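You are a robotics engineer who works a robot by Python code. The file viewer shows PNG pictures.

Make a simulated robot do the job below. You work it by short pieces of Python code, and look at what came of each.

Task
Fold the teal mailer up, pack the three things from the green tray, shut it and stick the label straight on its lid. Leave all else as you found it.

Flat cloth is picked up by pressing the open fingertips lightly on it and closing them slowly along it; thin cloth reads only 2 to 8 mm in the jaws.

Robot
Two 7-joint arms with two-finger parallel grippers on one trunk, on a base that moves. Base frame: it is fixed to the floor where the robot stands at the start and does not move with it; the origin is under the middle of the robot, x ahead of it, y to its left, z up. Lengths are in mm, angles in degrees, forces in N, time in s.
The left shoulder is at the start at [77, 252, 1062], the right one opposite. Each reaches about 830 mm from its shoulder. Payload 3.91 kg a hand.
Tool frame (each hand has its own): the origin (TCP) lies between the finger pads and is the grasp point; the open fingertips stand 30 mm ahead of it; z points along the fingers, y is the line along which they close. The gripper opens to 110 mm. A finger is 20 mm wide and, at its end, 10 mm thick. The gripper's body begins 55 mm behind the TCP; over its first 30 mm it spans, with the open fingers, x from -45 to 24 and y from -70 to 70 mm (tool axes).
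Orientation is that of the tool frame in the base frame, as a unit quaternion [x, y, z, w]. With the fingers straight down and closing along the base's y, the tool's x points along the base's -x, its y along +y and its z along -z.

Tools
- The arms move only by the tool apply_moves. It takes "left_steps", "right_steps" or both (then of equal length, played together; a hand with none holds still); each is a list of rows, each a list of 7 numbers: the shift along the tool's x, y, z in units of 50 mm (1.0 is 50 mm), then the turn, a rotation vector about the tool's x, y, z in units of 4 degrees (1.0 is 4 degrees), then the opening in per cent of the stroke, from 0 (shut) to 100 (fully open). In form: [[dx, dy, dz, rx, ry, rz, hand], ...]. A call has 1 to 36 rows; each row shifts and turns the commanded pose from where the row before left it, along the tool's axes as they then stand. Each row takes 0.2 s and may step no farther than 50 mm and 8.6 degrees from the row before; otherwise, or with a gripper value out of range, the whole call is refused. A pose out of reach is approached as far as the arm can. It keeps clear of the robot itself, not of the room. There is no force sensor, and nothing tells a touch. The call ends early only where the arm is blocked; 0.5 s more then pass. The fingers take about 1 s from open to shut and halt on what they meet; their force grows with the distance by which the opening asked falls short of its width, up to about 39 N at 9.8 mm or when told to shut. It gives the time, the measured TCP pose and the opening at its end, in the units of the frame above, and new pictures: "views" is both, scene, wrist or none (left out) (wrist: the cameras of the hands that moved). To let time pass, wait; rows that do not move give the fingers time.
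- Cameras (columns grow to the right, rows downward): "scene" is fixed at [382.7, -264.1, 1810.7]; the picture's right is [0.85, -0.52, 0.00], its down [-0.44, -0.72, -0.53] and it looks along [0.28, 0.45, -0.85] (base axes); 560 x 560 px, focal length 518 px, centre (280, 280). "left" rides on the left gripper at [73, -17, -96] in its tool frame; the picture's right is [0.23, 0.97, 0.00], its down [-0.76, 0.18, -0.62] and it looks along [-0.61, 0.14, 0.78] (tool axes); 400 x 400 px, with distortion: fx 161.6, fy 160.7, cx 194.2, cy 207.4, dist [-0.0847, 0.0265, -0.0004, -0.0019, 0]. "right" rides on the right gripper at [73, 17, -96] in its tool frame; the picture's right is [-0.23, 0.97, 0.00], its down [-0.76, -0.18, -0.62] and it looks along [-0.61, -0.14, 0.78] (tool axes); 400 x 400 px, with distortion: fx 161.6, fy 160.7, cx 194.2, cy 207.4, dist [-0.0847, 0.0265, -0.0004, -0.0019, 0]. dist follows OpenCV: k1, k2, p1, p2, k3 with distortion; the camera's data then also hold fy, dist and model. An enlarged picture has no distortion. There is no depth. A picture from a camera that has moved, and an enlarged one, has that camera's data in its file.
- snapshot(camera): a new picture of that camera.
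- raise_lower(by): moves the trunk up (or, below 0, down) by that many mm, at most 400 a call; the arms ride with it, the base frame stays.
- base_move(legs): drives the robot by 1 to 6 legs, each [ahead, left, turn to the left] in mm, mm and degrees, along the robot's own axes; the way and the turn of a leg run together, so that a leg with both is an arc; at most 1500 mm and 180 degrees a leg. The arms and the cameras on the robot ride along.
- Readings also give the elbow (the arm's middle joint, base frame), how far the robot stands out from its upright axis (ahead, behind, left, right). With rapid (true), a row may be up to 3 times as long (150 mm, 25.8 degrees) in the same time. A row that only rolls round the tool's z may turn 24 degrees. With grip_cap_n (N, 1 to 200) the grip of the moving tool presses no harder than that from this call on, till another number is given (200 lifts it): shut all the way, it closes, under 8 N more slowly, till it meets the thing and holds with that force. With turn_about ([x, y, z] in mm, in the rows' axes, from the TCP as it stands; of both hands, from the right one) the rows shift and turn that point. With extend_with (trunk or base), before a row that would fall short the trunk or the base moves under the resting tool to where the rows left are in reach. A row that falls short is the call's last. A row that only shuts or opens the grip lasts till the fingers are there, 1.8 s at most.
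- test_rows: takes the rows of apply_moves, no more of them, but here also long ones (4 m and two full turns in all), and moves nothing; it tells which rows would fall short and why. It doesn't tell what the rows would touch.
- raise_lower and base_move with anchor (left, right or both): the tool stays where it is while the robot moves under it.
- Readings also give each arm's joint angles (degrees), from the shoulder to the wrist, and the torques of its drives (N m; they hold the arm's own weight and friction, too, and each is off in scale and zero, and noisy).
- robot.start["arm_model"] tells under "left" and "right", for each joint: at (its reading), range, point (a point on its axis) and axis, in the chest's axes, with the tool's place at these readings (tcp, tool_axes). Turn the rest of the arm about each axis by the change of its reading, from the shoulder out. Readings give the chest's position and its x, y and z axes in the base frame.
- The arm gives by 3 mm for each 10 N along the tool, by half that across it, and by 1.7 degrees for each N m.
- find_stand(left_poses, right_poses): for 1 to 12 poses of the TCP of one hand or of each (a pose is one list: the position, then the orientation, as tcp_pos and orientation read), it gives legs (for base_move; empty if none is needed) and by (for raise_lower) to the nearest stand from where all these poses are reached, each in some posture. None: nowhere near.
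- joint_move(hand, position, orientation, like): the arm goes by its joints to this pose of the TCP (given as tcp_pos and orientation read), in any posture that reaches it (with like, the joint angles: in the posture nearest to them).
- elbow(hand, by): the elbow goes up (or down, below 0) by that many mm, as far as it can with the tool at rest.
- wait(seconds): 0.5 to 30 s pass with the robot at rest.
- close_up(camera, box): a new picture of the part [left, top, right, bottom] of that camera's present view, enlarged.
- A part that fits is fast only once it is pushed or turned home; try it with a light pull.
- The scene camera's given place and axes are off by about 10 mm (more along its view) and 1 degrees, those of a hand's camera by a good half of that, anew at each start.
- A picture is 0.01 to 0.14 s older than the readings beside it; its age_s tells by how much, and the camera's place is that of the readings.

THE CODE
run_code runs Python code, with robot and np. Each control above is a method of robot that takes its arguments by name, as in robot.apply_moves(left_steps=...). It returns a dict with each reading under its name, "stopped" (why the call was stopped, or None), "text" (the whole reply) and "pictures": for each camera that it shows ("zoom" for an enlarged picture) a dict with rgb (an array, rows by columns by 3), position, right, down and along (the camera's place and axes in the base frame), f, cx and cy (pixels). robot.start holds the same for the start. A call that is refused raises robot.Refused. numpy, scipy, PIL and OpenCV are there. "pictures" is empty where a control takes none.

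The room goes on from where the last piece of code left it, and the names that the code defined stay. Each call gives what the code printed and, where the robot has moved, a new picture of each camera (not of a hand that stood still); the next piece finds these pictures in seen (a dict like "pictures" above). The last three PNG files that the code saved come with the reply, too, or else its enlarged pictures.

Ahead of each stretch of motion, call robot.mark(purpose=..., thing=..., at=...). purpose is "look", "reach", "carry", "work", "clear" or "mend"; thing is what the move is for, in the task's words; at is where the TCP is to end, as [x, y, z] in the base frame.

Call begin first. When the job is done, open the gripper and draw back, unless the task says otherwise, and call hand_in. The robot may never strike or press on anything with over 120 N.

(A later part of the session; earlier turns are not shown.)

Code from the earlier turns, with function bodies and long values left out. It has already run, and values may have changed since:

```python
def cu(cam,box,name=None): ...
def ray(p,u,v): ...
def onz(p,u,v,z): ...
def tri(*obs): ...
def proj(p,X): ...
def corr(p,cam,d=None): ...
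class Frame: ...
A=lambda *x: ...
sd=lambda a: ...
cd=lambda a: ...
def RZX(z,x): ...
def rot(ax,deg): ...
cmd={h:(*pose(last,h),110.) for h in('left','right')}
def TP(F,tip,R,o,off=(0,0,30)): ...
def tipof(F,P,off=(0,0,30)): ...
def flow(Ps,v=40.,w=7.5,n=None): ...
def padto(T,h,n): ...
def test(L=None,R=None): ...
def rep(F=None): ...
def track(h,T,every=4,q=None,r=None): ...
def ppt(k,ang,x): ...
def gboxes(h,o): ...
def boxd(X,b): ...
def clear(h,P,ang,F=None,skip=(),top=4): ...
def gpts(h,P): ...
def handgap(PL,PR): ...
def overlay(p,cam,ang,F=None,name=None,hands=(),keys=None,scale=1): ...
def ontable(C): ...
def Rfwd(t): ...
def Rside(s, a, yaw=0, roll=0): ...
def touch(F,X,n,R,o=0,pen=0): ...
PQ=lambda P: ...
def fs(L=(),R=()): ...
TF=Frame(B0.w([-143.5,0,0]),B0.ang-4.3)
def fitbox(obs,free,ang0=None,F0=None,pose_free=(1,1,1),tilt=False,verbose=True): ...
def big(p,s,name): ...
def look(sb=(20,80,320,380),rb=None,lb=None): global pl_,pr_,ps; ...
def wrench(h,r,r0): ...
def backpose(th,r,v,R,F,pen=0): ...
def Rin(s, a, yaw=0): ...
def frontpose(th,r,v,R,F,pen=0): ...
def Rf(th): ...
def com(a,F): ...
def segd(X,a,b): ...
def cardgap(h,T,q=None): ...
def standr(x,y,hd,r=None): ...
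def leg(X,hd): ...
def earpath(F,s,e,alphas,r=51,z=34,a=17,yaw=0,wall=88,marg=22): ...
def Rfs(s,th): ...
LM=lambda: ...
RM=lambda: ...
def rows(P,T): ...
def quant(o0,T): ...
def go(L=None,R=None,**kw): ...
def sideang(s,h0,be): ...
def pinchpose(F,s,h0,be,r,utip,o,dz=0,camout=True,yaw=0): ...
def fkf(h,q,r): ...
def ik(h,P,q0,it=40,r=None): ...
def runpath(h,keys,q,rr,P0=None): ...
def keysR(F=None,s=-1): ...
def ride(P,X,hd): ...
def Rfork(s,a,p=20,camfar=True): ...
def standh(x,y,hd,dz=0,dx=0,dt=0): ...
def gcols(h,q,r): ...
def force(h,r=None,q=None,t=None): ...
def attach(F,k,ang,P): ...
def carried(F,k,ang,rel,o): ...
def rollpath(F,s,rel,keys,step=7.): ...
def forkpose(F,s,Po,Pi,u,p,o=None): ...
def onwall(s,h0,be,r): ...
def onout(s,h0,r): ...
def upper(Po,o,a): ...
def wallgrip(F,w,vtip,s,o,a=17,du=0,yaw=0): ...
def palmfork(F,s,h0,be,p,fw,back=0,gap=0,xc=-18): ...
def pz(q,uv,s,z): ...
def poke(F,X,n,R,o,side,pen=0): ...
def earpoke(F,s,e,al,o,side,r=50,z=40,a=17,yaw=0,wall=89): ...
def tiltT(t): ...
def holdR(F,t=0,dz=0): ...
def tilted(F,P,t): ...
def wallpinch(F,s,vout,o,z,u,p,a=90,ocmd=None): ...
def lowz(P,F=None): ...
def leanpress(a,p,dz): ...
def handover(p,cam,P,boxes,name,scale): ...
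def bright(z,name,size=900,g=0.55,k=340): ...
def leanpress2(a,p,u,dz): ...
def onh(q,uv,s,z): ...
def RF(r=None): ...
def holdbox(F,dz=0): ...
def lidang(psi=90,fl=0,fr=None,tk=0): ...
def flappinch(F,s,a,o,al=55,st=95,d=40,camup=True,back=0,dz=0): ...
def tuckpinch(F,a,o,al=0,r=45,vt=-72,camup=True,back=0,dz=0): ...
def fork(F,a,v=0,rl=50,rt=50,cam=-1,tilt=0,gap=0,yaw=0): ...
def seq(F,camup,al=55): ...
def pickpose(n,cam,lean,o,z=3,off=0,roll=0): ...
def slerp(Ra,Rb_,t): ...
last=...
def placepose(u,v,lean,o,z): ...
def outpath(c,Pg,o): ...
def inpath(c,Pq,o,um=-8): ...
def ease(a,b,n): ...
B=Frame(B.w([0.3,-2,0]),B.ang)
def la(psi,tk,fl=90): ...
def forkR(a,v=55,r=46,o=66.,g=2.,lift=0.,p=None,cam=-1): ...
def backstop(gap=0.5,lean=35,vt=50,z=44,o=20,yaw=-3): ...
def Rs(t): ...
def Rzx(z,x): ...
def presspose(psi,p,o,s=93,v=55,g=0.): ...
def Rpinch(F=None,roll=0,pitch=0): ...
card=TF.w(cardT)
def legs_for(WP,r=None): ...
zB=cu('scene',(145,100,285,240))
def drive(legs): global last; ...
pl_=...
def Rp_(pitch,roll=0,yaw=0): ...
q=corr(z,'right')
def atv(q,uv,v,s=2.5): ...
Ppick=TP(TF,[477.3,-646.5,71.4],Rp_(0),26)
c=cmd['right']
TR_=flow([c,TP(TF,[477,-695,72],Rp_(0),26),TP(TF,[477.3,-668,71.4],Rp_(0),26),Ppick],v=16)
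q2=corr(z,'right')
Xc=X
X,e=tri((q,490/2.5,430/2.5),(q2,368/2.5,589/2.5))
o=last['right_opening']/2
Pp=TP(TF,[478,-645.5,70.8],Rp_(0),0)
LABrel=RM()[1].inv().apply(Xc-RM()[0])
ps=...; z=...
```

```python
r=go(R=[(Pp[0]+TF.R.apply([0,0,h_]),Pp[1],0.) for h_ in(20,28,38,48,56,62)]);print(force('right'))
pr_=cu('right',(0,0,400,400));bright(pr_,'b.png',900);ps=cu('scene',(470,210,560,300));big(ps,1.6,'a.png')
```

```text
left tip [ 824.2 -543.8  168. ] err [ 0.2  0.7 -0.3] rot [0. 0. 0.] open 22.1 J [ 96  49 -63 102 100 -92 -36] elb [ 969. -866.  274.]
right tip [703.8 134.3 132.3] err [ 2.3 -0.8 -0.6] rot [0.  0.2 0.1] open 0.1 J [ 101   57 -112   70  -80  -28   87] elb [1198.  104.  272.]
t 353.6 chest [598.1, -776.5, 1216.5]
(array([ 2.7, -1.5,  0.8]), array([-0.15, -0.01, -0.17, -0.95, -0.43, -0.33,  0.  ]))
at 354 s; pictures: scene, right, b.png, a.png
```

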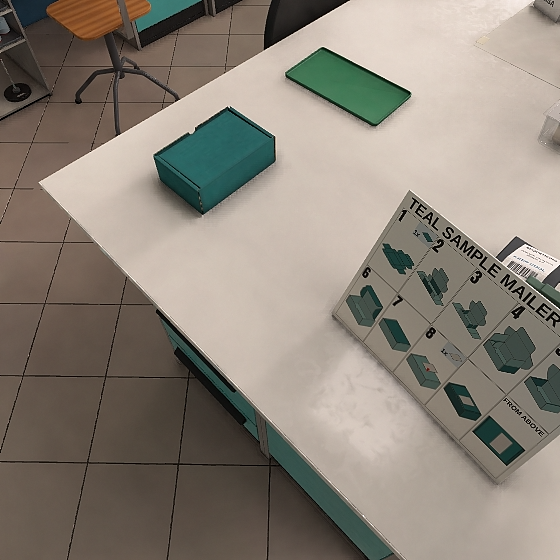

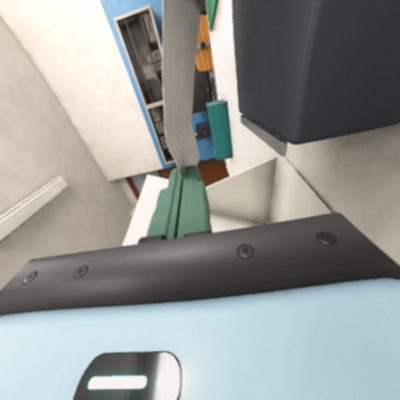

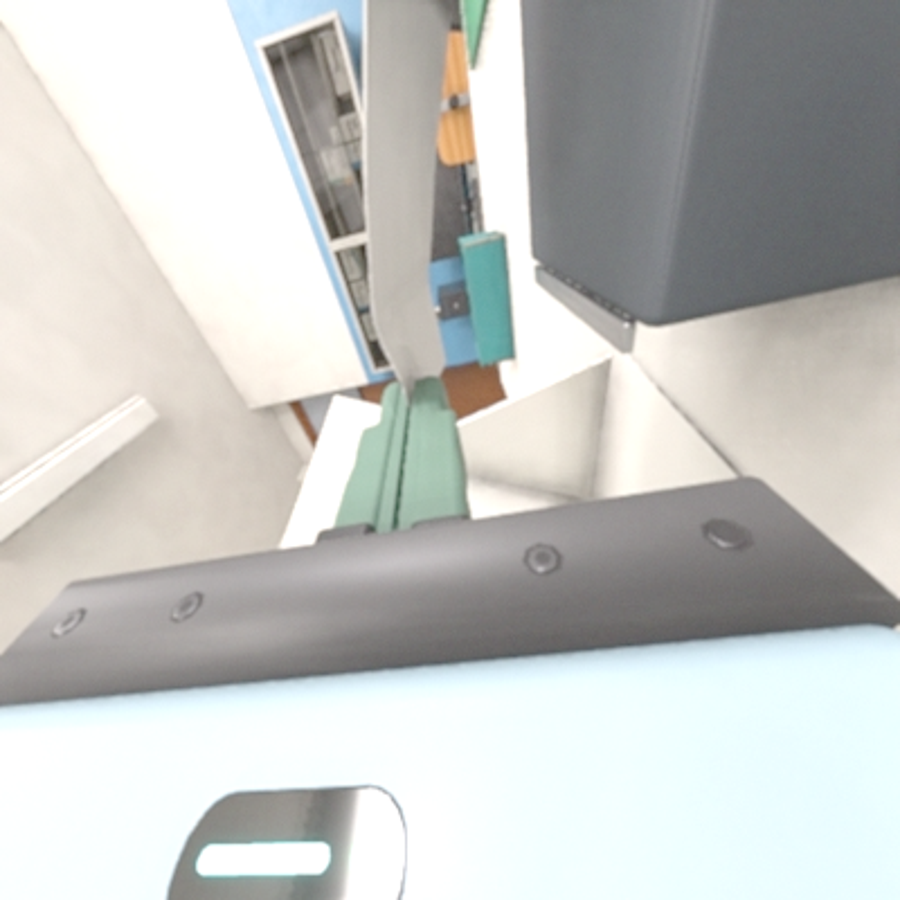

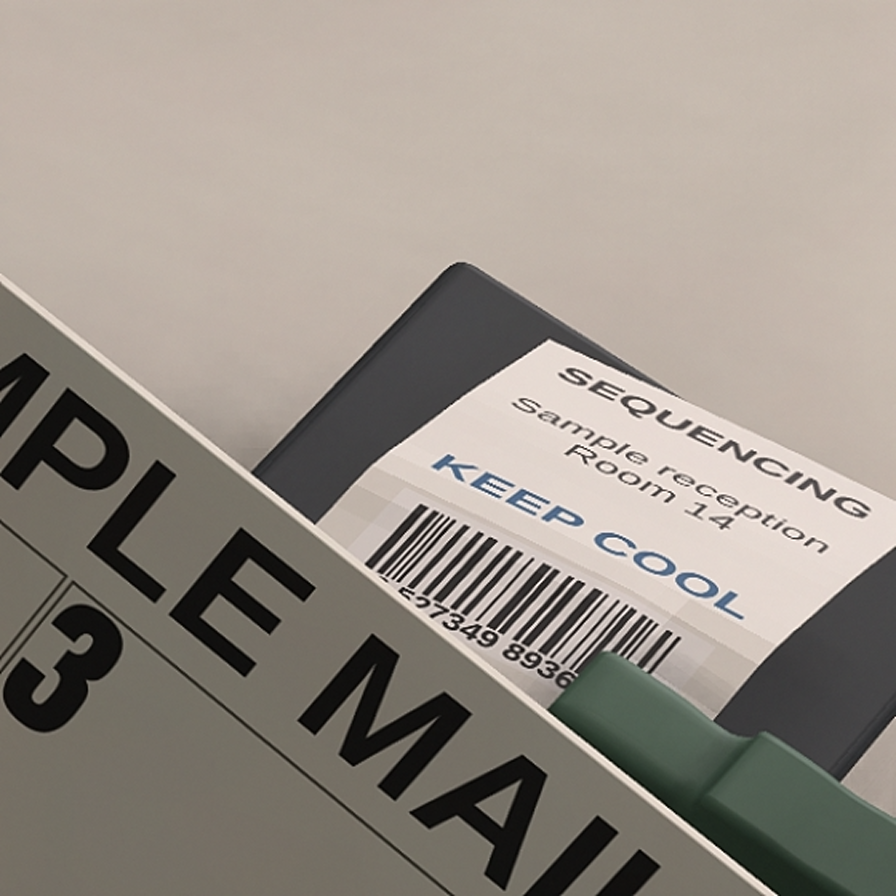

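```python
z=cu('right',(110,0,280,170));bright(z,'a.png',1000,g=0.7,k=300)
Pm=RM();qf=corr(pr_,'right');qs=corr(ps,'scene')
def tool(X,P=None): P=P or RM();return P[1].inv().apply(X-P[0])
def attz(q,uv,zt,s):
    o,d=ray(q,uv[0]/s,uv[1]/s);o=tool(o);d=RM()[1].inv().apply(d);return (o+d*(zt-o[2])/d[2]).round(1)
for uv in((405,388),(380,335),(368,230),(365,100),(365,0)): print('near edge',attz(qf,uv,12.7,2.25))
for uv in((443,372),(430,280),(437,140),(450,25)): print('far edge',attz(qf,uv,88,2.25))
for n,uv,zt in(('far-left corner',(548,339),88),('left kink',(372,465),88),('right kink',(778,642),12.7),('right edge end',(896,540),12.7),('fingertip',(603,651),30)): print(n,attz(qs,uv,zt,1.6))
X,e=tri((qs,548/1.6,339/1.6),(qf,450/2.25,25/2.25));print(tool(X).round(1),e)
```

```text
near edge [14.1 -0.3 12.7]
near edge [31.8 -2.9 12.7]
near edge [56.4  2.2 12.7]
near edge [77.2  9.  12.7]
near edge [89.  13.3 12.7]
far edge [-15.    7.8  88. ]
far edge [30. 11. 88.]
far edge [75.1 24.3 88. ]
far edge [100.6  34.2  88. ]
far-left corner [129.2  68.   88. ]
left kink [32.2 16.4 88. ]
right kink [ 20.7 -17.7  12.7]
right edge end [117.7  49.6  12.7]
fingertip [-35.5 -55.7  30. ]
[99.  34.3 83.5] [0.7, 0.7]
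at 354 s; pictures: a.png
```

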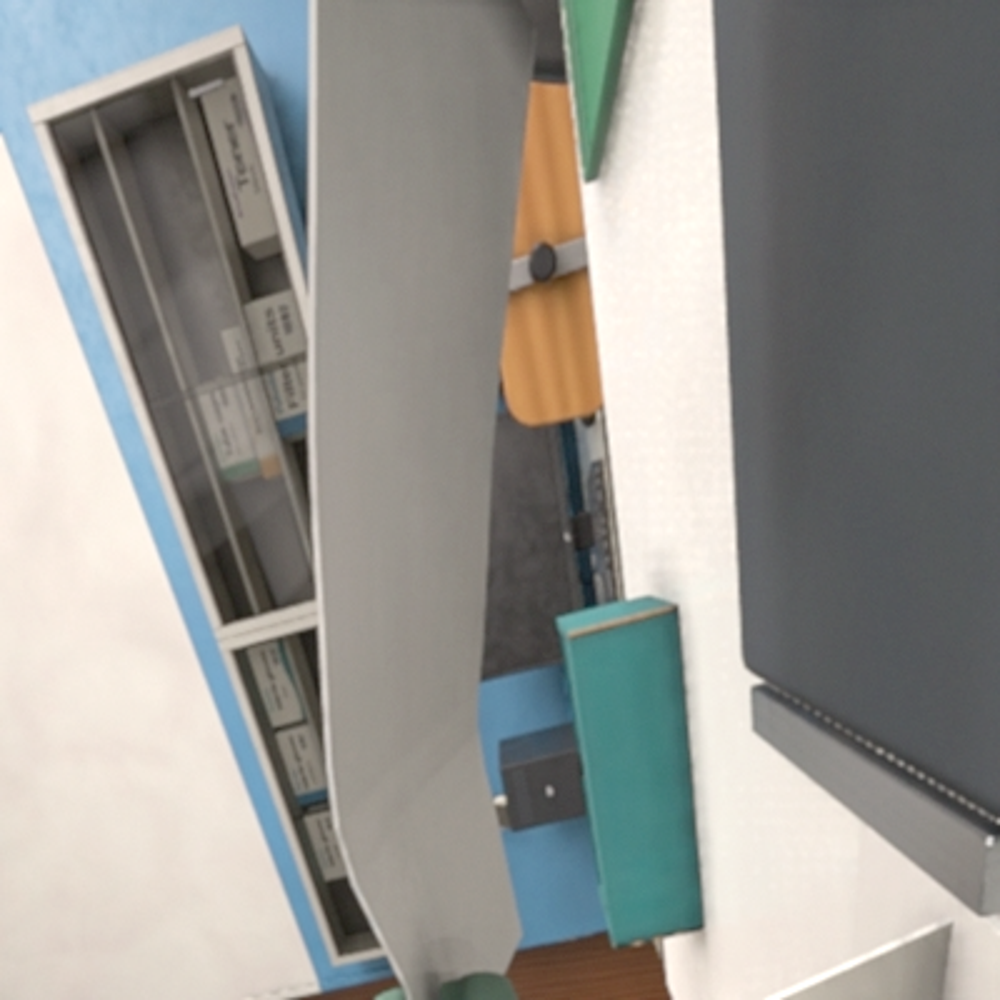

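```python
Rb=RF();c=cmd['right'];Rfw=RZX([1,0,0],[0,-1,0])
Ptr=TP(Rb,[580,-90,345],rot([0,0,1],8)*Rfw,0)
labpts=A([(-9,0,12.7),(30,-3,12.7),(103,19,12.7),(-9,8,88),(30,11,88),(99,35,85),(101,26,50)])
ks=[c,TP(TF,[478,-665,260],Rp_(0),0),TP(TF,[430,-685,352],Rp_(0),0),TP(TF,[300,-705,362],Rp_(0,yaw=-1),0),Ptr]
TR_=flow(ks,v=36,w=6);qq=A(last['right_joint angles']);cg=cardgap('right',TR_)
for P,g in zip(TR_,cg):
    qq,e,pts=ik('right',P,qq,20);Lp=P[1].apply(labpts)+P[0]
    print(tipof(TF,P).round(0),g,round(np.linalg.norm(Lp[:,None]-card[None],axis=2).min()),handgap(cmd['left'],P)[0],qq.round(0),round(e),'elb',TF.l(pts[3]).round(0))
print(test(R=TR_))
```

```text
[ 479. -648.  158.] 52 126 598.7 [ 104.   59. -112.   73.  -79.  -25.   85.] 0 elb [  461. -1150.   283.]
[ 480. -651.  184.] 58 124 596.7 [ 107.   61. -111.   76.  -76.  -22.   82.] 0 elb [  467. -1160.   293.]
[ 480. -656.  211.] 56 110 595.1 [ 110.   63. -111.   79.  -72.  -18.   78.] 0 elb [  471. -1170.   304.]
[ 479. -661.  240.] 55 98 594.1 [ 114.   65. -111.   82.  -66.  -15.   72.] 0 elb [  475. -1180.   315.]
[ 477. -667.  269.] 54 92 592.9 [ 120.   67. -113.   84.  -58.  -13.   65.] 0 elb [  477. -1190.   328.]
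[ 467. -673.  304.] 45 90 583.8 [ 130.   67. -121.   88.  -44.  -12.   54.] 0 elb [  477. -1197.   352.]
[ 450. -679.  336.] 31 95 567.2 [ 140.   66. -128.   92.  -27.  -13.   40.] 0 elb [  475. -1204.   376.]
[ 429. -685.  352.] 31 96 547.7 [ 145.   66. -130.   96.  -14.  -16.   29.] 0 elb [  474. -1209.   385.]
[ 402. -691.  356.] 26 91 521.9 [ 144.   66. -128.  101.   -5.  -20.   19.] 0 elb [  474. -1210.   385.]
[ 368. -696.  360.] 30 92 488.3 [ 143.   65. -125.  107.    0.  -27.   14.] 0 elb [  472. -1205.   387.]
[ 331. -701.  361.] 32 88 452.0 [ 143.   63. -123.  112.    3.  -34.   12.] 0 elb [  468. -1194.   392.]
[ 296. -706.  362.] 51 71 418.1 [ 142.   60. -123.  116.    4.  -41.   13.] 0 elb [  461. -1181.   400.]
[ 264. -710.  362.] 67 67 386.6 [ 142.   57. -122.  119.    5.  -47.   14.] 0 elb [  452. -1165.   408.]
[ 232. -714.  360.] 72 76 355.9 [ 142.   53. -121.  121.    6.  -53.   15.] 0 elb [  441. -1148.   417.]
[ 202. -717.  358.] 88 93 326.2 [ 141.   49. -120.  123.    7.  -59.   17.] 0 elb [  428. -1129.   425.]
[ 173. -720.  356.] 109 114 297.8 [ 140.   45. -119.  124.    9.  -64.   18.] 0 elb [  412. -1110.   432.]
[ 145. -723.  353.] 132 136 270.9 [ 139.   40. -117.  125.   10.  -69.   19.] 0 elb [  394. -1091.   438.]
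[ 120. -725.  349.] 152 156 245.8 [ 139.   36. -116.  125.   11.  -73.   20.] 0 elb [  376. -1074.   442.]
[  96. -727.  345.] 171 174 222.6 [ 138.   32. -115.  124.   12.  -77.   21.] 0 elb [  357. -1058.   444.]
every row is in reach
at 354 s; pictures: scene
```

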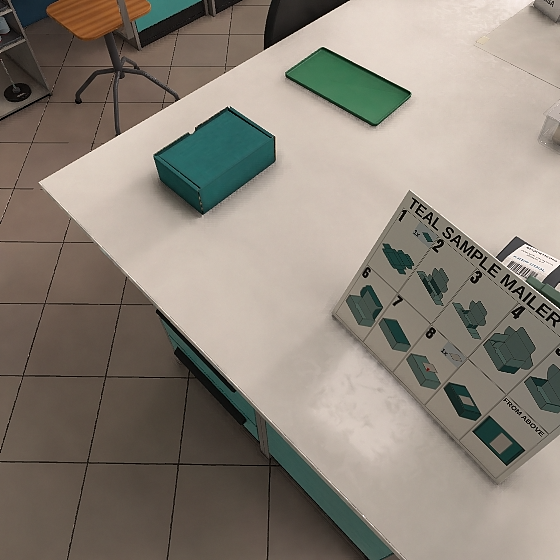

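```python
Ptr=TP(Rb,[580,-90,350],rot([0,0,1],8)*Rfw,0)
ks=[c,TP(TF,[481,-665,275],Rp_(0),0),TP(TF,[435,-685,370],Rp_(0),0),TP(TF,[300,-705,378],Rp_(0,yaw=-1),0),Ptr]
TR_=flow(ks,v=36,w=6);t=test(R=TR_);g=min(cardgap('right',TR_));print(g,t)
if 'every row' in t and g>35:
    robot.mark(purpose='carry',thing='label',at=[float(x) for x in Ptr[0]])
    r=go(R=TR_);rep(TF)
    uv=proj(corr(robot.snapshot(camera='scene')['pictures']['scene'],'scene'),(RM()[0]+RM()[1].apply([45,10,50]))[None])[0];print(uv)
    cx_,cy_=int(np.clip(uv[0],70,490)),int(np.clip(uv[1],70,490))
    ps=cu('scene',(cx_-70,cy_-70,cx_+70,cy_+70));big(ps,1.8,'a.png')
    pr_=cu('right',(0,0,400,400));bright(pr_,'b.png',900)
```

```text
44 every row is in reach
left tip [ 824.2 -543.5  167.8] err [ 0.2  1.  -0.5] rot [0. 0. 0.] open 22.1 J [ 97  49 -64 102 100 -92 -36] elb [ 970. -868.  277.]
right tip [ 781.3 -246.   347.7] err [ 1.6  1.7 -2.3] rot [-0.1  0.   0.3] open 0.1 J [ 139   32 -116  124   12  -76   22] elb [1114.    8.  454.]
t 358.2 chest [598.4, -778.8, 1217.4]
left tip [-199.5 -774.7  167.8] err [ 1.  -0.2 -0.5] rot [0. 0. 0.] open 22.1 J [ 97  49 -64 102 100 -92 -36] elb [-523. -924.  277.]
right tip [  97.6 -729.   347.7] err [ 1.7 -1.6 -2.3] rot [0.  0.1 0.3] open 0.1 J [ 139   32 -116  124   12  -76   22] elb [  355. -1059.   454.]
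t 358.2 chest [598.4, -778.8, 1217.4]
[488.98 387.44]
at 358 s; pictures: scene, right, a.png, b.png
```

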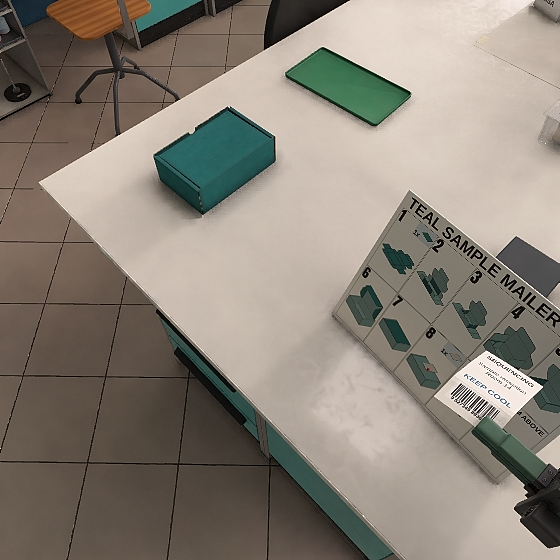

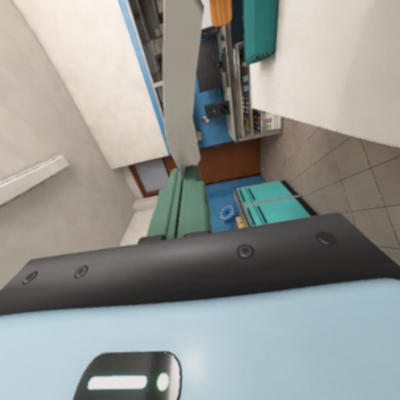

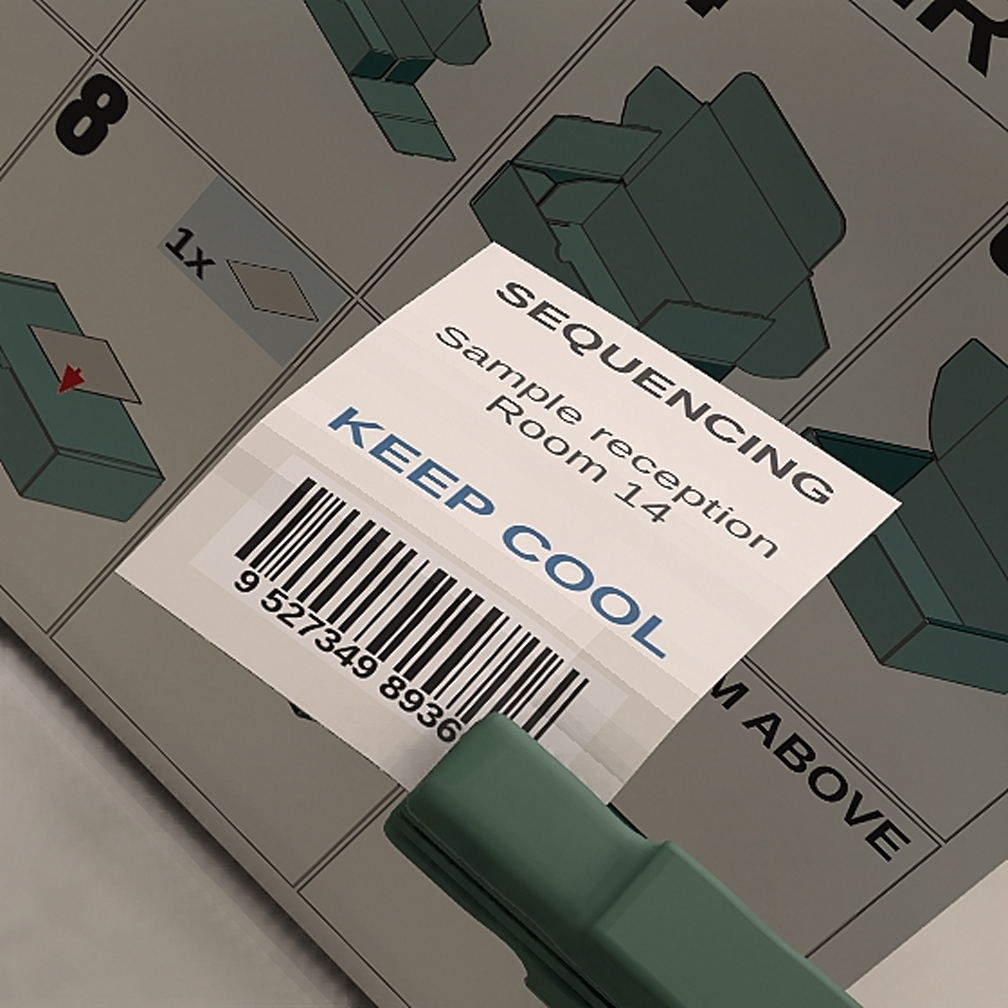

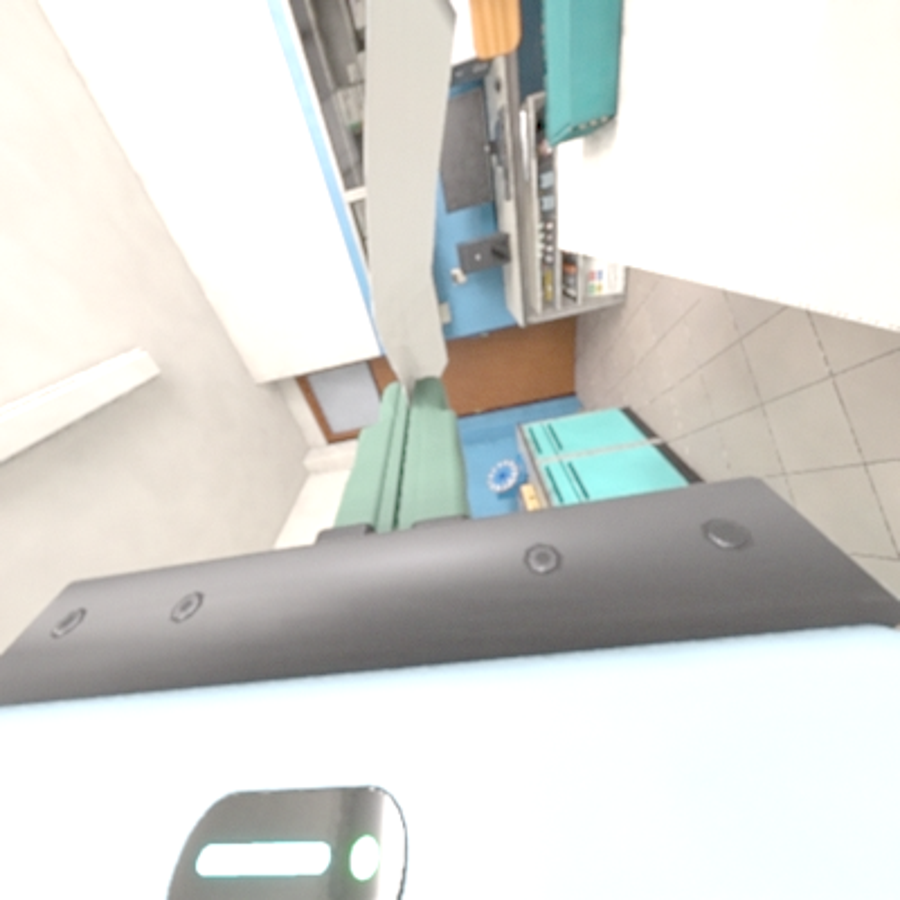

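```python
qf=corr(pr_,'right');qs=corr(ps,'scene')
for n,a,b in(('near-left',(116,572),(447,370)),('left kink',(258,422),(432,272)),('far-left',(495,242),(456,12)),('fingertip',(498,713),(388,385))):
    X,e=tri((qs,a[0]/1.8,a[1]/1.8),(qf,b[0]/2.25,b[1]/2.25));print(n,tool(X).round(1),e)
def aty(q,uv,yt,s):
    o,d=ray(q,uv[0]/s,uv[1]/s);o=tool(o);d=RM()[1].inv().apply(d);return (o+d*(yt-o[1])/d[1]).round(1)
print('far-right',aty(qs,(902,503),18.5,1.8),'right kink',aty(qs,(690,690),-2.5,1.8),'right at finger',aty(qs,(608,803),0,1.8),'near edge at finger',aty(qs,(408,790),0,1.8),'near-left',aty(qs,(116,572),9,1.8),'far-left',aty(qs,(495,242),35,1.8),'tip',aty(qs,(498,713),-9,1.8))
WP3=[(-420,-880,36),(-275,0,0)]
lgs,trace=legs_for(WP3);print(np.round(lgs),min(TF.l(X-320*A(cd(h),sd(h),0))[0] for X,h in trace),min(round(np.hypot(max(-TF.l(X)[0],0),max(-1000-TF.l(X)[1],0))) for X,h in trace))
print([TF.l(ride(LM(),X,h)[0]).round(0).tolist() for X,h in trace[7::2]]);print([TF.l(ride(RM(),X,h)[0]).round(0).tolist() for X,h in trace[::2]])
robot.mark(purpose='carry',thing='label',at=[float(x) for x in ride(RM(),*trace[-1])[0]])
r=drive(lgs)
look(sb=(60,40,340,320),rb=(0,0,400,400),lb=(0,0,400,400))
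```

```text
near-left [-12.8   8.   84.4] [1.6, 1.6]
left kink [29.9 12.1 86.4] [1.9, 1.9]
far-left [98.4 35.2 81.2] [1.1, 1.1]
fingertip [  5.9 -11.2  31.8] [0.9, 0.9]
far-right [97.3 18.5  8.4] right kink [34.  -2.5 14.2] right at finger [11.5  0.  12.1] near edge at finger [-9.1  0.  33.3] near-left [-10.7   9.   85. ] far-left [97.1 35.  81.3] tip [ 6.1 -9.  31.5]
[[172. 499. -44.]
 [417. 805. -36.]] -726.8489635301928 275
[[-151.0, -433.0, 196.0], [-101.0, -255.0, 196.0], [-23.0, -87.0, 196.0], [80.0, 67.0, 196.0], [205.0, 203.0, 196.0]]
[[89.0, -745.0, 348.0], [79.0, -714.0, 348.0], [75.0, -683.0, 348.0], [77.0, -651.0, 348.0], [86.0, -563.0, 348.0], [113.0, -420.0, 348.0], [162.0, -283.0, 348.0], [232.0, -155.0, 348.0]]
stopped None | [] at TF [-279.    6.] -0.3 t 370.3
at 370 s; pictures: scene, right, left, a.png, b.png, c.png
```

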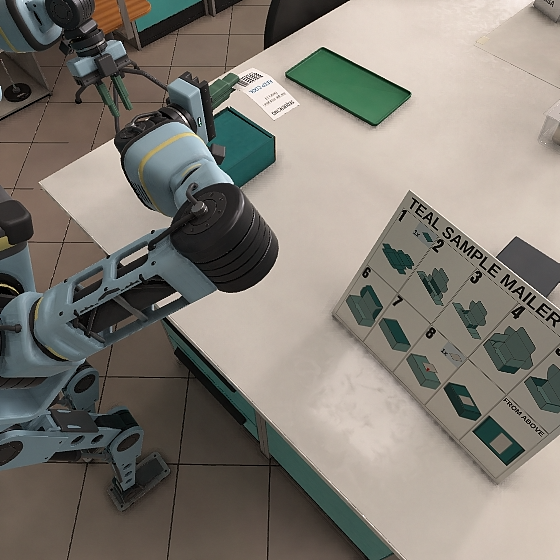

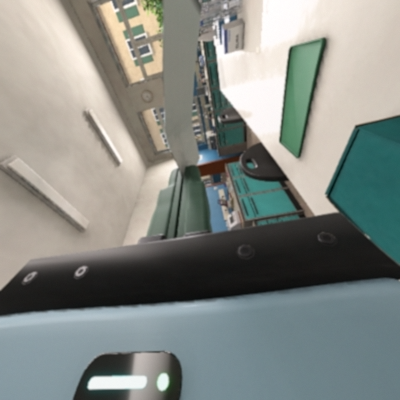

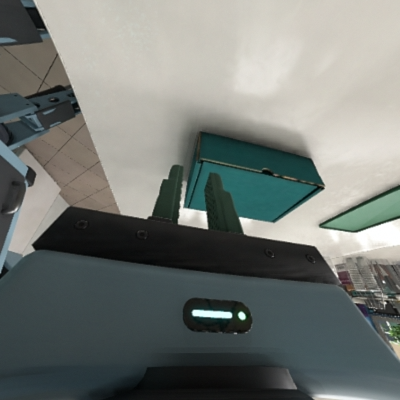

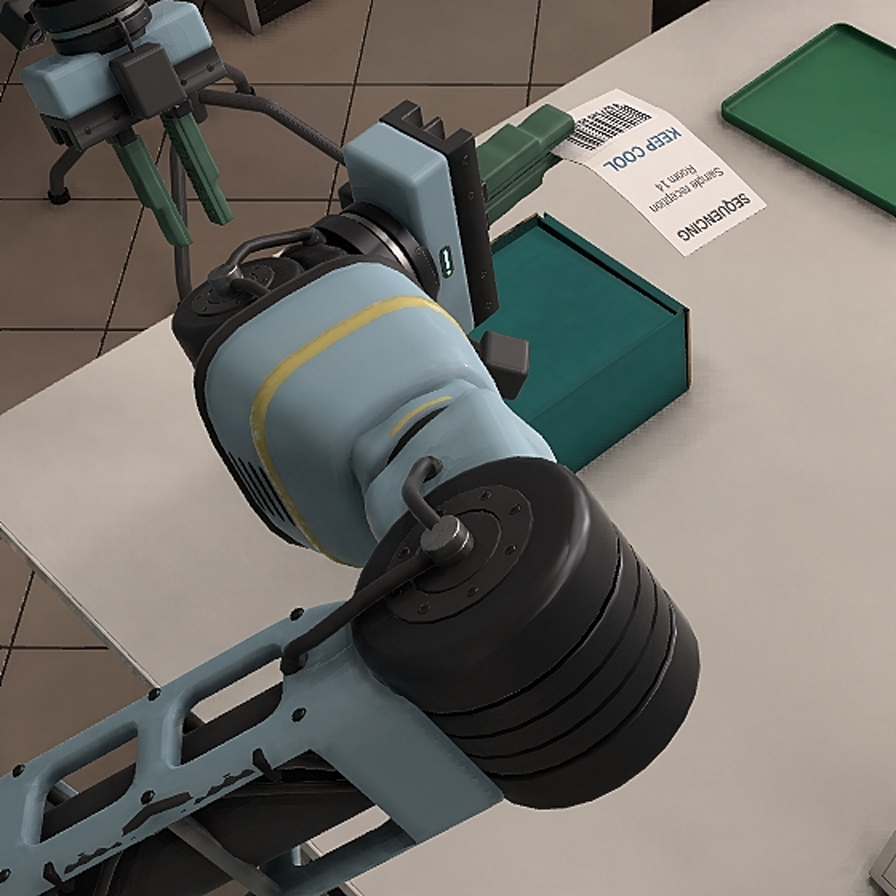

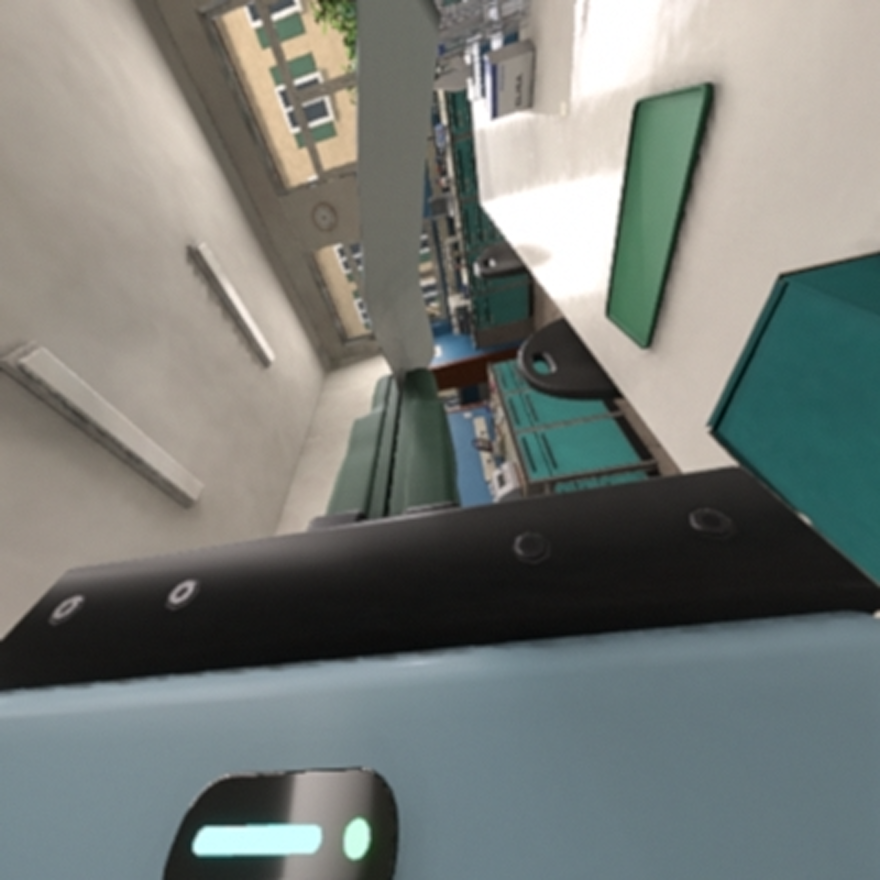

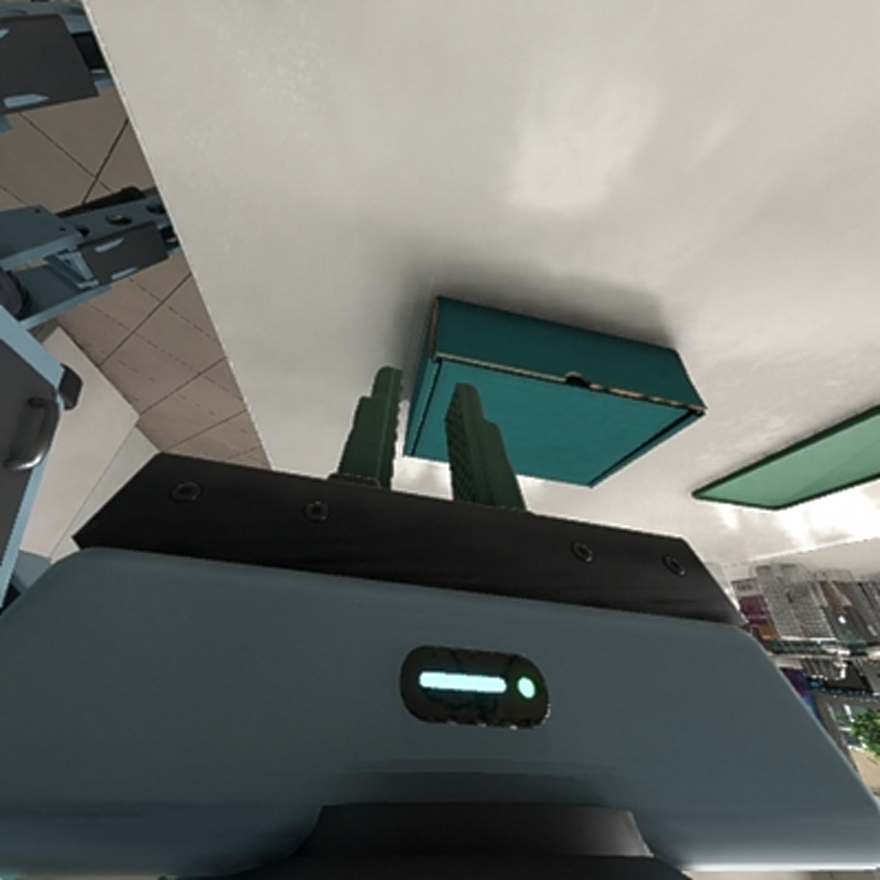

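```python
aC=dict(la(-1.7,90),front=87.)
obsS=('scene',zB,1.6,{('outR',76.5,-196,-3):(340,588),('outR',-76.5,-196,-3):(53,361),('outR',76.5,-117.5,-3):(370,737),('outR',-76.5,-117.5,-3):(102,517),('outL',76.5,196,-3):(835,235),('outL',76.5,117.5,-3):(838,391),('lid',302,-106.5,-3):(88,358),('lid',302,106.5,-3):(531,69),('lid',153.5,-106.5,-3):(356,567),('lid',153.5,106.5,-3):(808,246)})
Fs,as_=fitbox([obsS],['lid','back'],aC,F0=B)
obsL=('left',pl_,2.2,{('outR',-76.5,-196,-3):(428,357),('outR',-76.5,-117.5,-3):(434,296),('outL',-76.5,196,-3):(707,409),('outL',-76.5,117.5,-3):(676,349),('outL',76.5,196,-3):(593,487),('outR',76.5,-196,-3):(404,456)})
Fl,al_=fitbox([obsL],['front'],aC,F0=B)
print('B',TF.l(B.c),B.ang-TF.ang)
# lid edges in the scene picture, on the lid's plane
qB=corr(zB,'scene');C=A([TF.l(onz(qB,u/1.6,v/1.6,903+z_)) for u,v,z_ in((88,358,73),(531,69,73),(808,246,77.5),(356,567,77.5))]);print(C.round(1))
for i in range(4): d=C[(i+1)%4]-C[i];print(round(np.degrees(np.arctan2(d[1],d[0])),2),end=' ')
```

```text
s ('outR', 76.5, -196, -3) 1.1; s ('outR', -76.5, -196, -3) 1.1; s ('outR', 76.5, -117.5, -3) 0.4; s ('outR', -76.5, -117.5, -3) 0.8; s ('outL', 76.5, 196, -3) 0.4; s ('outL', 76.5, 117.5, -3) 0.6; s ('lid', 302, -106.5, -3) 0.8; s ('lid', 302, 106.5, -3) 0.3; s ('lid', 153.5, -106.5, -3) 2.2; s ('lid', 153.5, 106.5, -3) 0.8; 
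frame in TF [333.5  54.8   0. ] yaw -88.24 dz,pitch,roll [0. 0. 0.] {'back': 91.2, 'front': 87.0, 'lid': 90.5, 'flR': 90.0, 'flL': 90.0, 'beL': 90.0, 'beR': 90.0, 'outR': 90.0, 'outL': 90.0, 'feL': 90.0, 'feR': 90.0, 'spR': 90.0, 'inR': 90.0, 'spL': 90.0, 'inL': 90.0, 'tuck': 90.0}
l ('outR', -76.5, -196, -3) 2.3; l ('outR', -76.5, -117.5, -3) 0.7; l ('outL', -76.5, 196, -3) 4.0; l ('outL', -76.5, 117.5, -3) 1.9; l ('outL', 76.5, 196, -3) 1.3; l ('outR', 76.5, -196, -3) 1.0; 
frame in TF [334.1  57.    0. ] yaw -87.53 dz,pitch,roll [0. 0. 0.] {'back': 88.6, 'front': 87.0, 'lid': 93.1, 'flR': 90.0, 'flL': 90.0, 'beL': 90.0, 'beR': 90.0, 'outR': 90.0, 'outL': 90.0, 'feL': 90.0, 'feR': 90.0, 'spR': 90.0, 'inR': 90.0, 'spL': 90.0, 'inL': 90.0, 'tuck': 90.0}
B [336.11  54.69   0.  ] -89.44948176456833
[[223.9 125.6  73. ]
 [438.1 132.6  73. ]
 [443.1 -16.4  77.5]
 [226.8 -23.4  77.5]]
1.89 -88.08 -178.14 91.11
at 370 s; pictures: none, as the robot has not moved
```

```python
B=Frame(TF.w([333.8,55.5,0]),TF.ang-88.1);aC=dict(aC,back=90.5,lid=91.)
def labpose(u=-42,v=-40,z=122,roll=3,pitch=0,yaw=-0.7,o=0): return TP(B,[u,v,z],rot([0,0,1],yaw)*rot([0,1,0],roll)*rot([1,0,0],pitch)*RZX([0,1,0],[1,0,0]),o)
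def dab(u,z,v=-19.5,lean=14,o=28): return TP(B,[u,v,z],RZX([sd(lean),0,-cd(lean)],[-1,0,0]),o)
PhR=labpose(z=124);PhL=dab(40,150)
cR=cmd['right'];cL=cmd['left']
TR_=flow([cR,TP(B,[20,-48,215],B.R.inv()*slerp(cR[1],PhR[1],0.75),0),labpose(u=-38,z=150),PhR],v=30,w=6)
n=len(TR_)
kL=[cL,TP(B,[-135,-70,215],B.R.inv()*slerp(cL[1],PhL[1],0.4),28),TP(B,[-40,-20,205],B.R.inv()*slerp(cL[1],PhL[1],0.9),28),PhL]
TLm=flow(kL,v=36);TL_=[cL]*(n-6)+TLm
print(n,len(TL_));N=max(n,len(TL_))
TRp=padto(TR_,'right',N)
for P,Q in zip(TL_,TRp):
    Lp=Q[1].apply(labpts)+Q[0];X=P[1].inv().apply(Lp-P[0])
    print(tipof(B,P).round(0),tipof(B,Q).round(0),handgap(P,Q),round(min(boxd(X,b).min() for b in gboxes('left',P[2]).values())))
track('right',TR_,every=5);track('left',TLm+[dab(44,76)],every=4)
print(test(L=TL_+[dab(44,110),dab(44,76)],R=TRp+[labpose(z=110),labpose(z=101)]))
print(clear('right',labpose(z=101,roll=4),aC,top=4),handgap(dab(44,76),labpose(z=101)),handgap(dab(0,76),labpose(z=101)))
```

```text
13 17
[-143. -124.  169.] [132. -40. 337.] (210.5, 'body2') 253
[-143. -124.  169.] [118. -43. 322.] (195.1, 'body2') 237
[-143. -124.  169.] [102. -45. 305.] (178.6, 'body2') 220
[-143. -124.  169.] [ 86. -47. 288.] (161.3, 'body2') 204
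[-143. -124.  169.] [ 69. -49. 269.] (143.5, 'body2') 189
[-143. -124.  169.] [ 52. -49. 251.] (125.6, 'body2') 175
[-143. -124.  169.] [ 35. -49. 232.] (107.9, 'body2') 160
[-142. -106.  190.] [ 18. -48. 213.] (92.6, 'body2') 144
[-139.  -86.  209.] [ -1. -45. 195.] (80.6, 'body2') 120
[-134.  -66.  215.] [-20. -42. 178.] (71.8, 'body') 103
[-114.  -47.  214.] [-34. -40. 161.] (61.2, 'body') 83
[-82. -31. 211.] [-40. -40. 143.] (61.1, 'fing-1') 74
[-49. -22. 207.] [-42. -40. 124.] (68.4, 'fing-1') 81
[-24. -18. 200.] [-42. -40. 124.] (63.6, 'tip-1') 76
[  0. -16. 185.] [-42. -40. 124.] (54.1, 'tip-1') 60
[ 22. -16. 168.] [-42. -40. 124.] (53.7, 'tip-1') 50
[ 40. -19. 150.] [-42. -40. 124.] (50.7, 'body') 50
r 0 [ 137.   29. -116.  124.   11.  -79.   23.] err 0.0 elbow [ 436. -318.  446.] wrist [ 153. -259.  336.]
r 5 [ 125.   11. -117.  116.    8.  -94.   30.] err 0.0 elbow [ 334. -264.  393.] wrist [  61. -269.  250.]
r 10 [ 110.   -7. -119.   94.    5.  -97.   32.] err 0.0 elbow [ 235. -254.  309.] wrist [ -35. -261.  161.]
r 12 [ 103.   -8. -118.   89.   -1.  -97.   31.] err 0.0 elbow [ 228. -258.  268.] wrist [ -45. -260.  124.]
l 0 [101.  46. -65.  97. 101. -94. -38.] err 0.0 elbow [-428. -306.  292.] wrist [-220. -103.  396.]
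l 4 [112.  29. -77.  73. 101. -93. -42.] err 0.0 elbow [-340. -255.  341.] wrist [-144.  -31.  422.]
l 8 [111.  13. -82.  61.  97. -88. -39.] err 0.0 elbow [-248. -232.  332.] wrist [-32. -16. 381.]
l 10 [103.  10. -85.  61.  93. -80. -38.] err 0.0 elbow [-234. -231.  286.] wrist [ -9. -20. 289.]
every row is in reach
[(1.7, 'car+1', 'inR'), (1.7, 'car+1', 'spR'), (1.8, 'car+1', 'outR'), (5.6, 'body', 'outR')] (38.7, 'body') (13.7, 'tip-1')
at 370 s; pictures: scene
```

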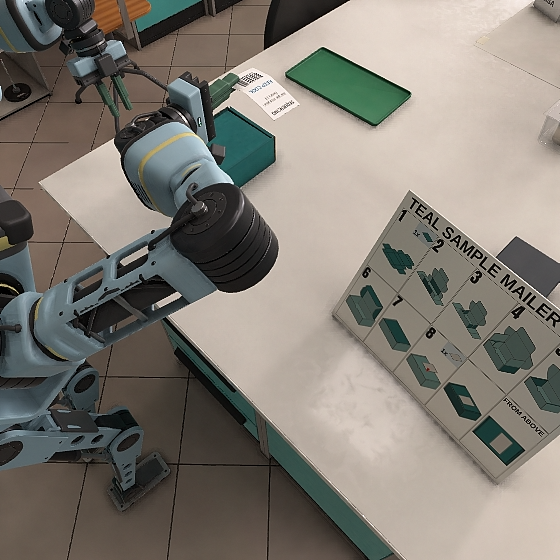

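```python
import inspect
print(len(TL_),len(TRp))
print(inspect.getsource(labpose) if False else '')
rep(B)
print(tipof(B,PhR),tipof(B,PhL))
print(test(L=TL_,R=TRp))
look()
```

```text
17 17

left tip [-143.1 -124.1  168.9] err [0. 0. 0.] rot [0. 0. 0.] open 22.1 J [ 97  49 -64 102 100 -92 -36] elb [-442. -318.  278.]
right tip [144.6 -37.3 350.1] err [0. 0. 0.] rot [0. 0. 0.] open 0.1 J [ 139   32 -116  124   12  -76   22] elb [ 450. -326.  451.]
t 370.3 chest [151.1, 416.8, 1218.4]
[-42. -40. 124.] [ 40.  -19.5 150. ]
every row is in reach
at 370 s; pictures: scene, a.png
```

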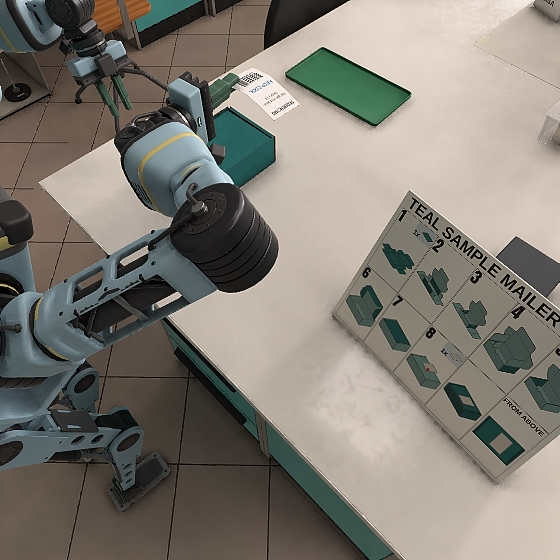

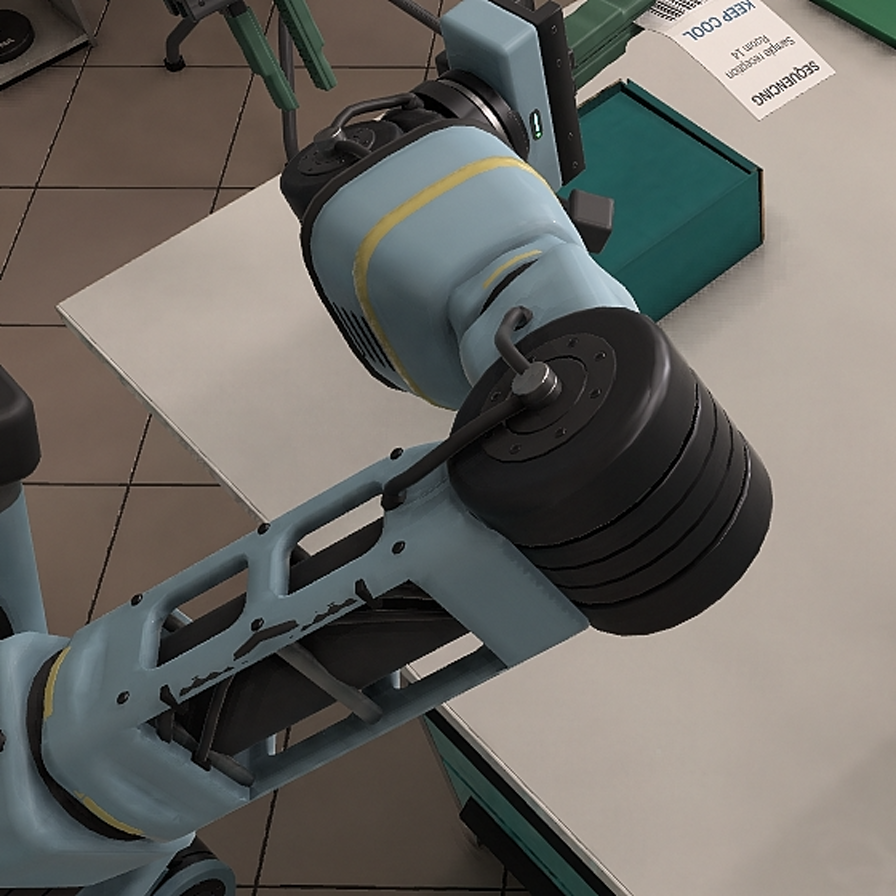

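```python
z=cu('scene',(430,370,545,485))
big(z,2,'a.png')
z2=cu('scene',(395,320,495,420))
big(z2,2,'b.png')
```

```text
at 370 s; pictures: a.png, b.png
```

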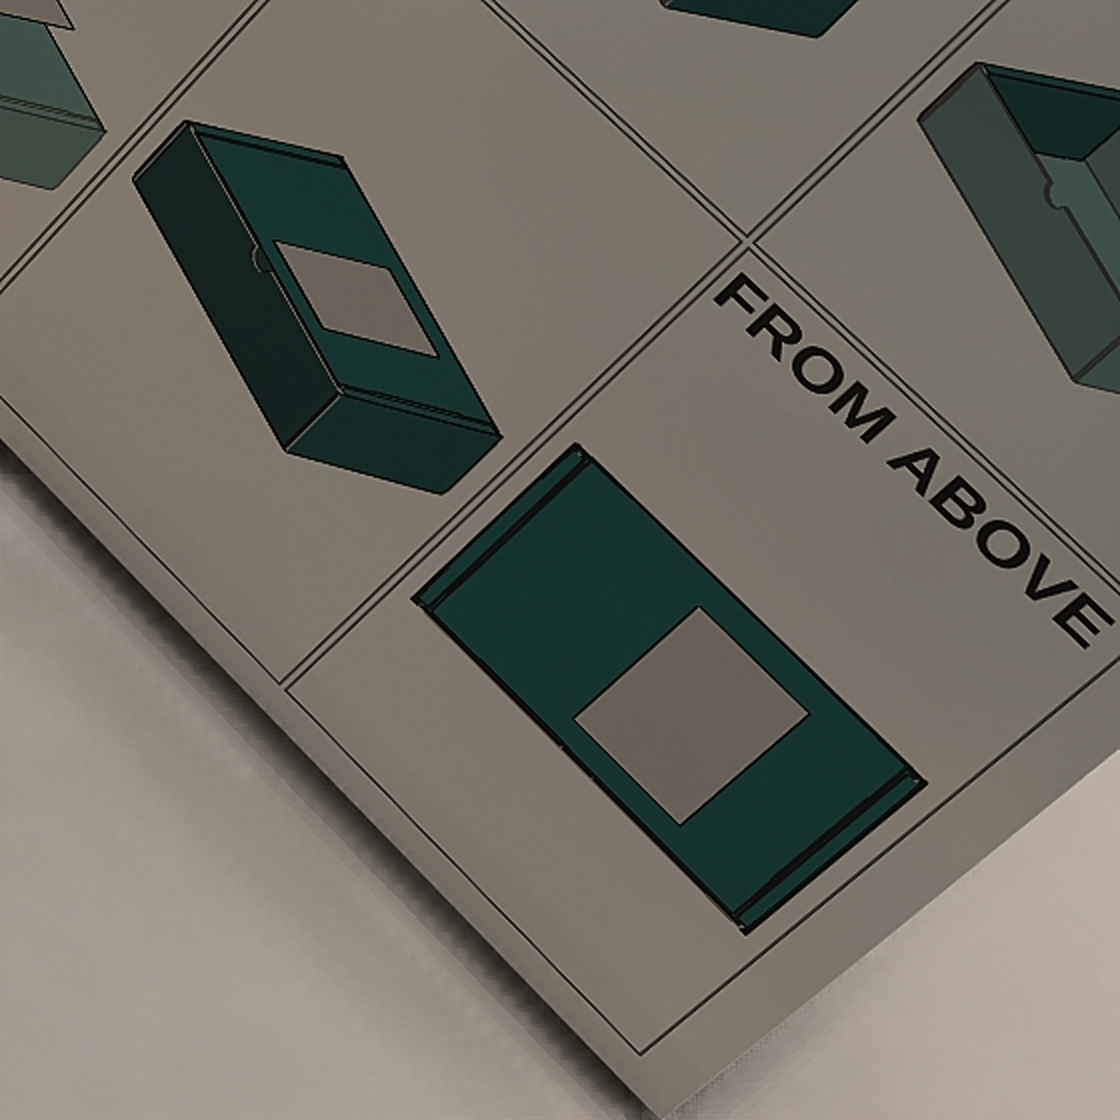

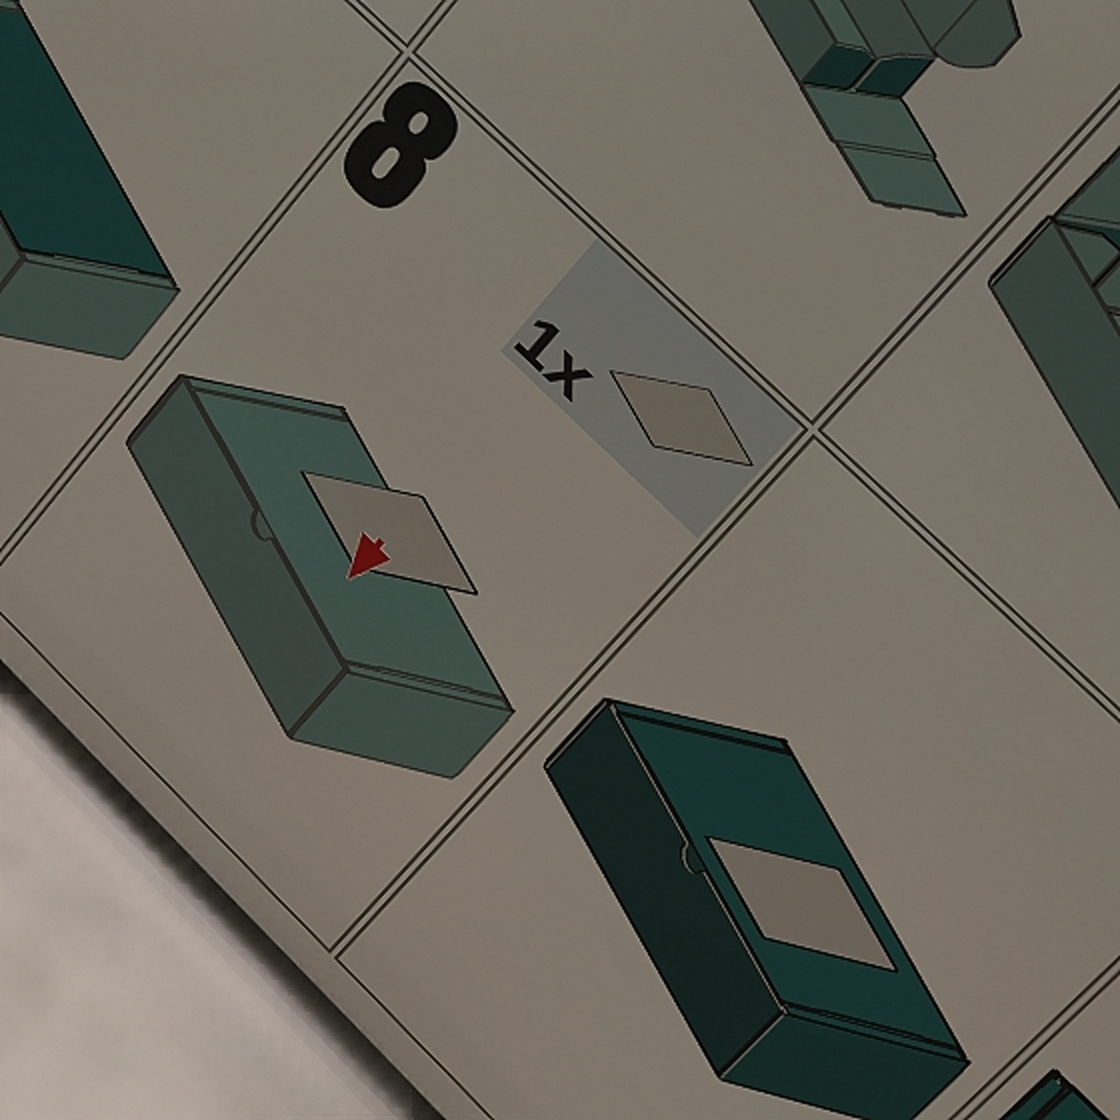

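```python
robot.mark(purpose='carry',thing='label',at=[float(x) for x in PhR[0]])
r=go(L=TL_,R=TRp)
rep(B)
look(sb=(145,100,285,240),rb=(0,0,400,400),lb=(0,0,400,400))
```

```text
left tip [ 41.4 -21.1 152. ] err [ 1.6 -1.7  2. ] rot [0.1 0.2 0.3] open 28.2 J [105   9 -74  60  88 -92 -37] elb [-228. -229.  302.]
right tip [-42.3 -39.4 124.6] err [-0.2  0.6  0.7] rot [-0.2  0.2  0.3] open 0.1 J [ 107  -10 -122   89    4  -96   36] elb [ 218. -257.  288.]
t 374.2 chest [151.1, 417.2, 1218.6]
left tip [ 41.4 -21.1 152. ] err [ 1.6 -1.7  2. ] rot [0.1 0.2 0.3] open 28.2 J [105   9 -74  60  88 -92 -37] elb [-228. -229.  302.]
right tip [-42.3 -39.4 124.6] err [-0.2  0.6  0.7] rot [-0.2  0.2  0.3] open 0.1 J [ 107  -10 -122   89    4  -96   36] elb [ 218. -257.  288.]
t 374.2 chest [151.1, 417.2, 1218.6]
at 374 s; pictures: scene, right, left, a.png, b.png, c.png
```

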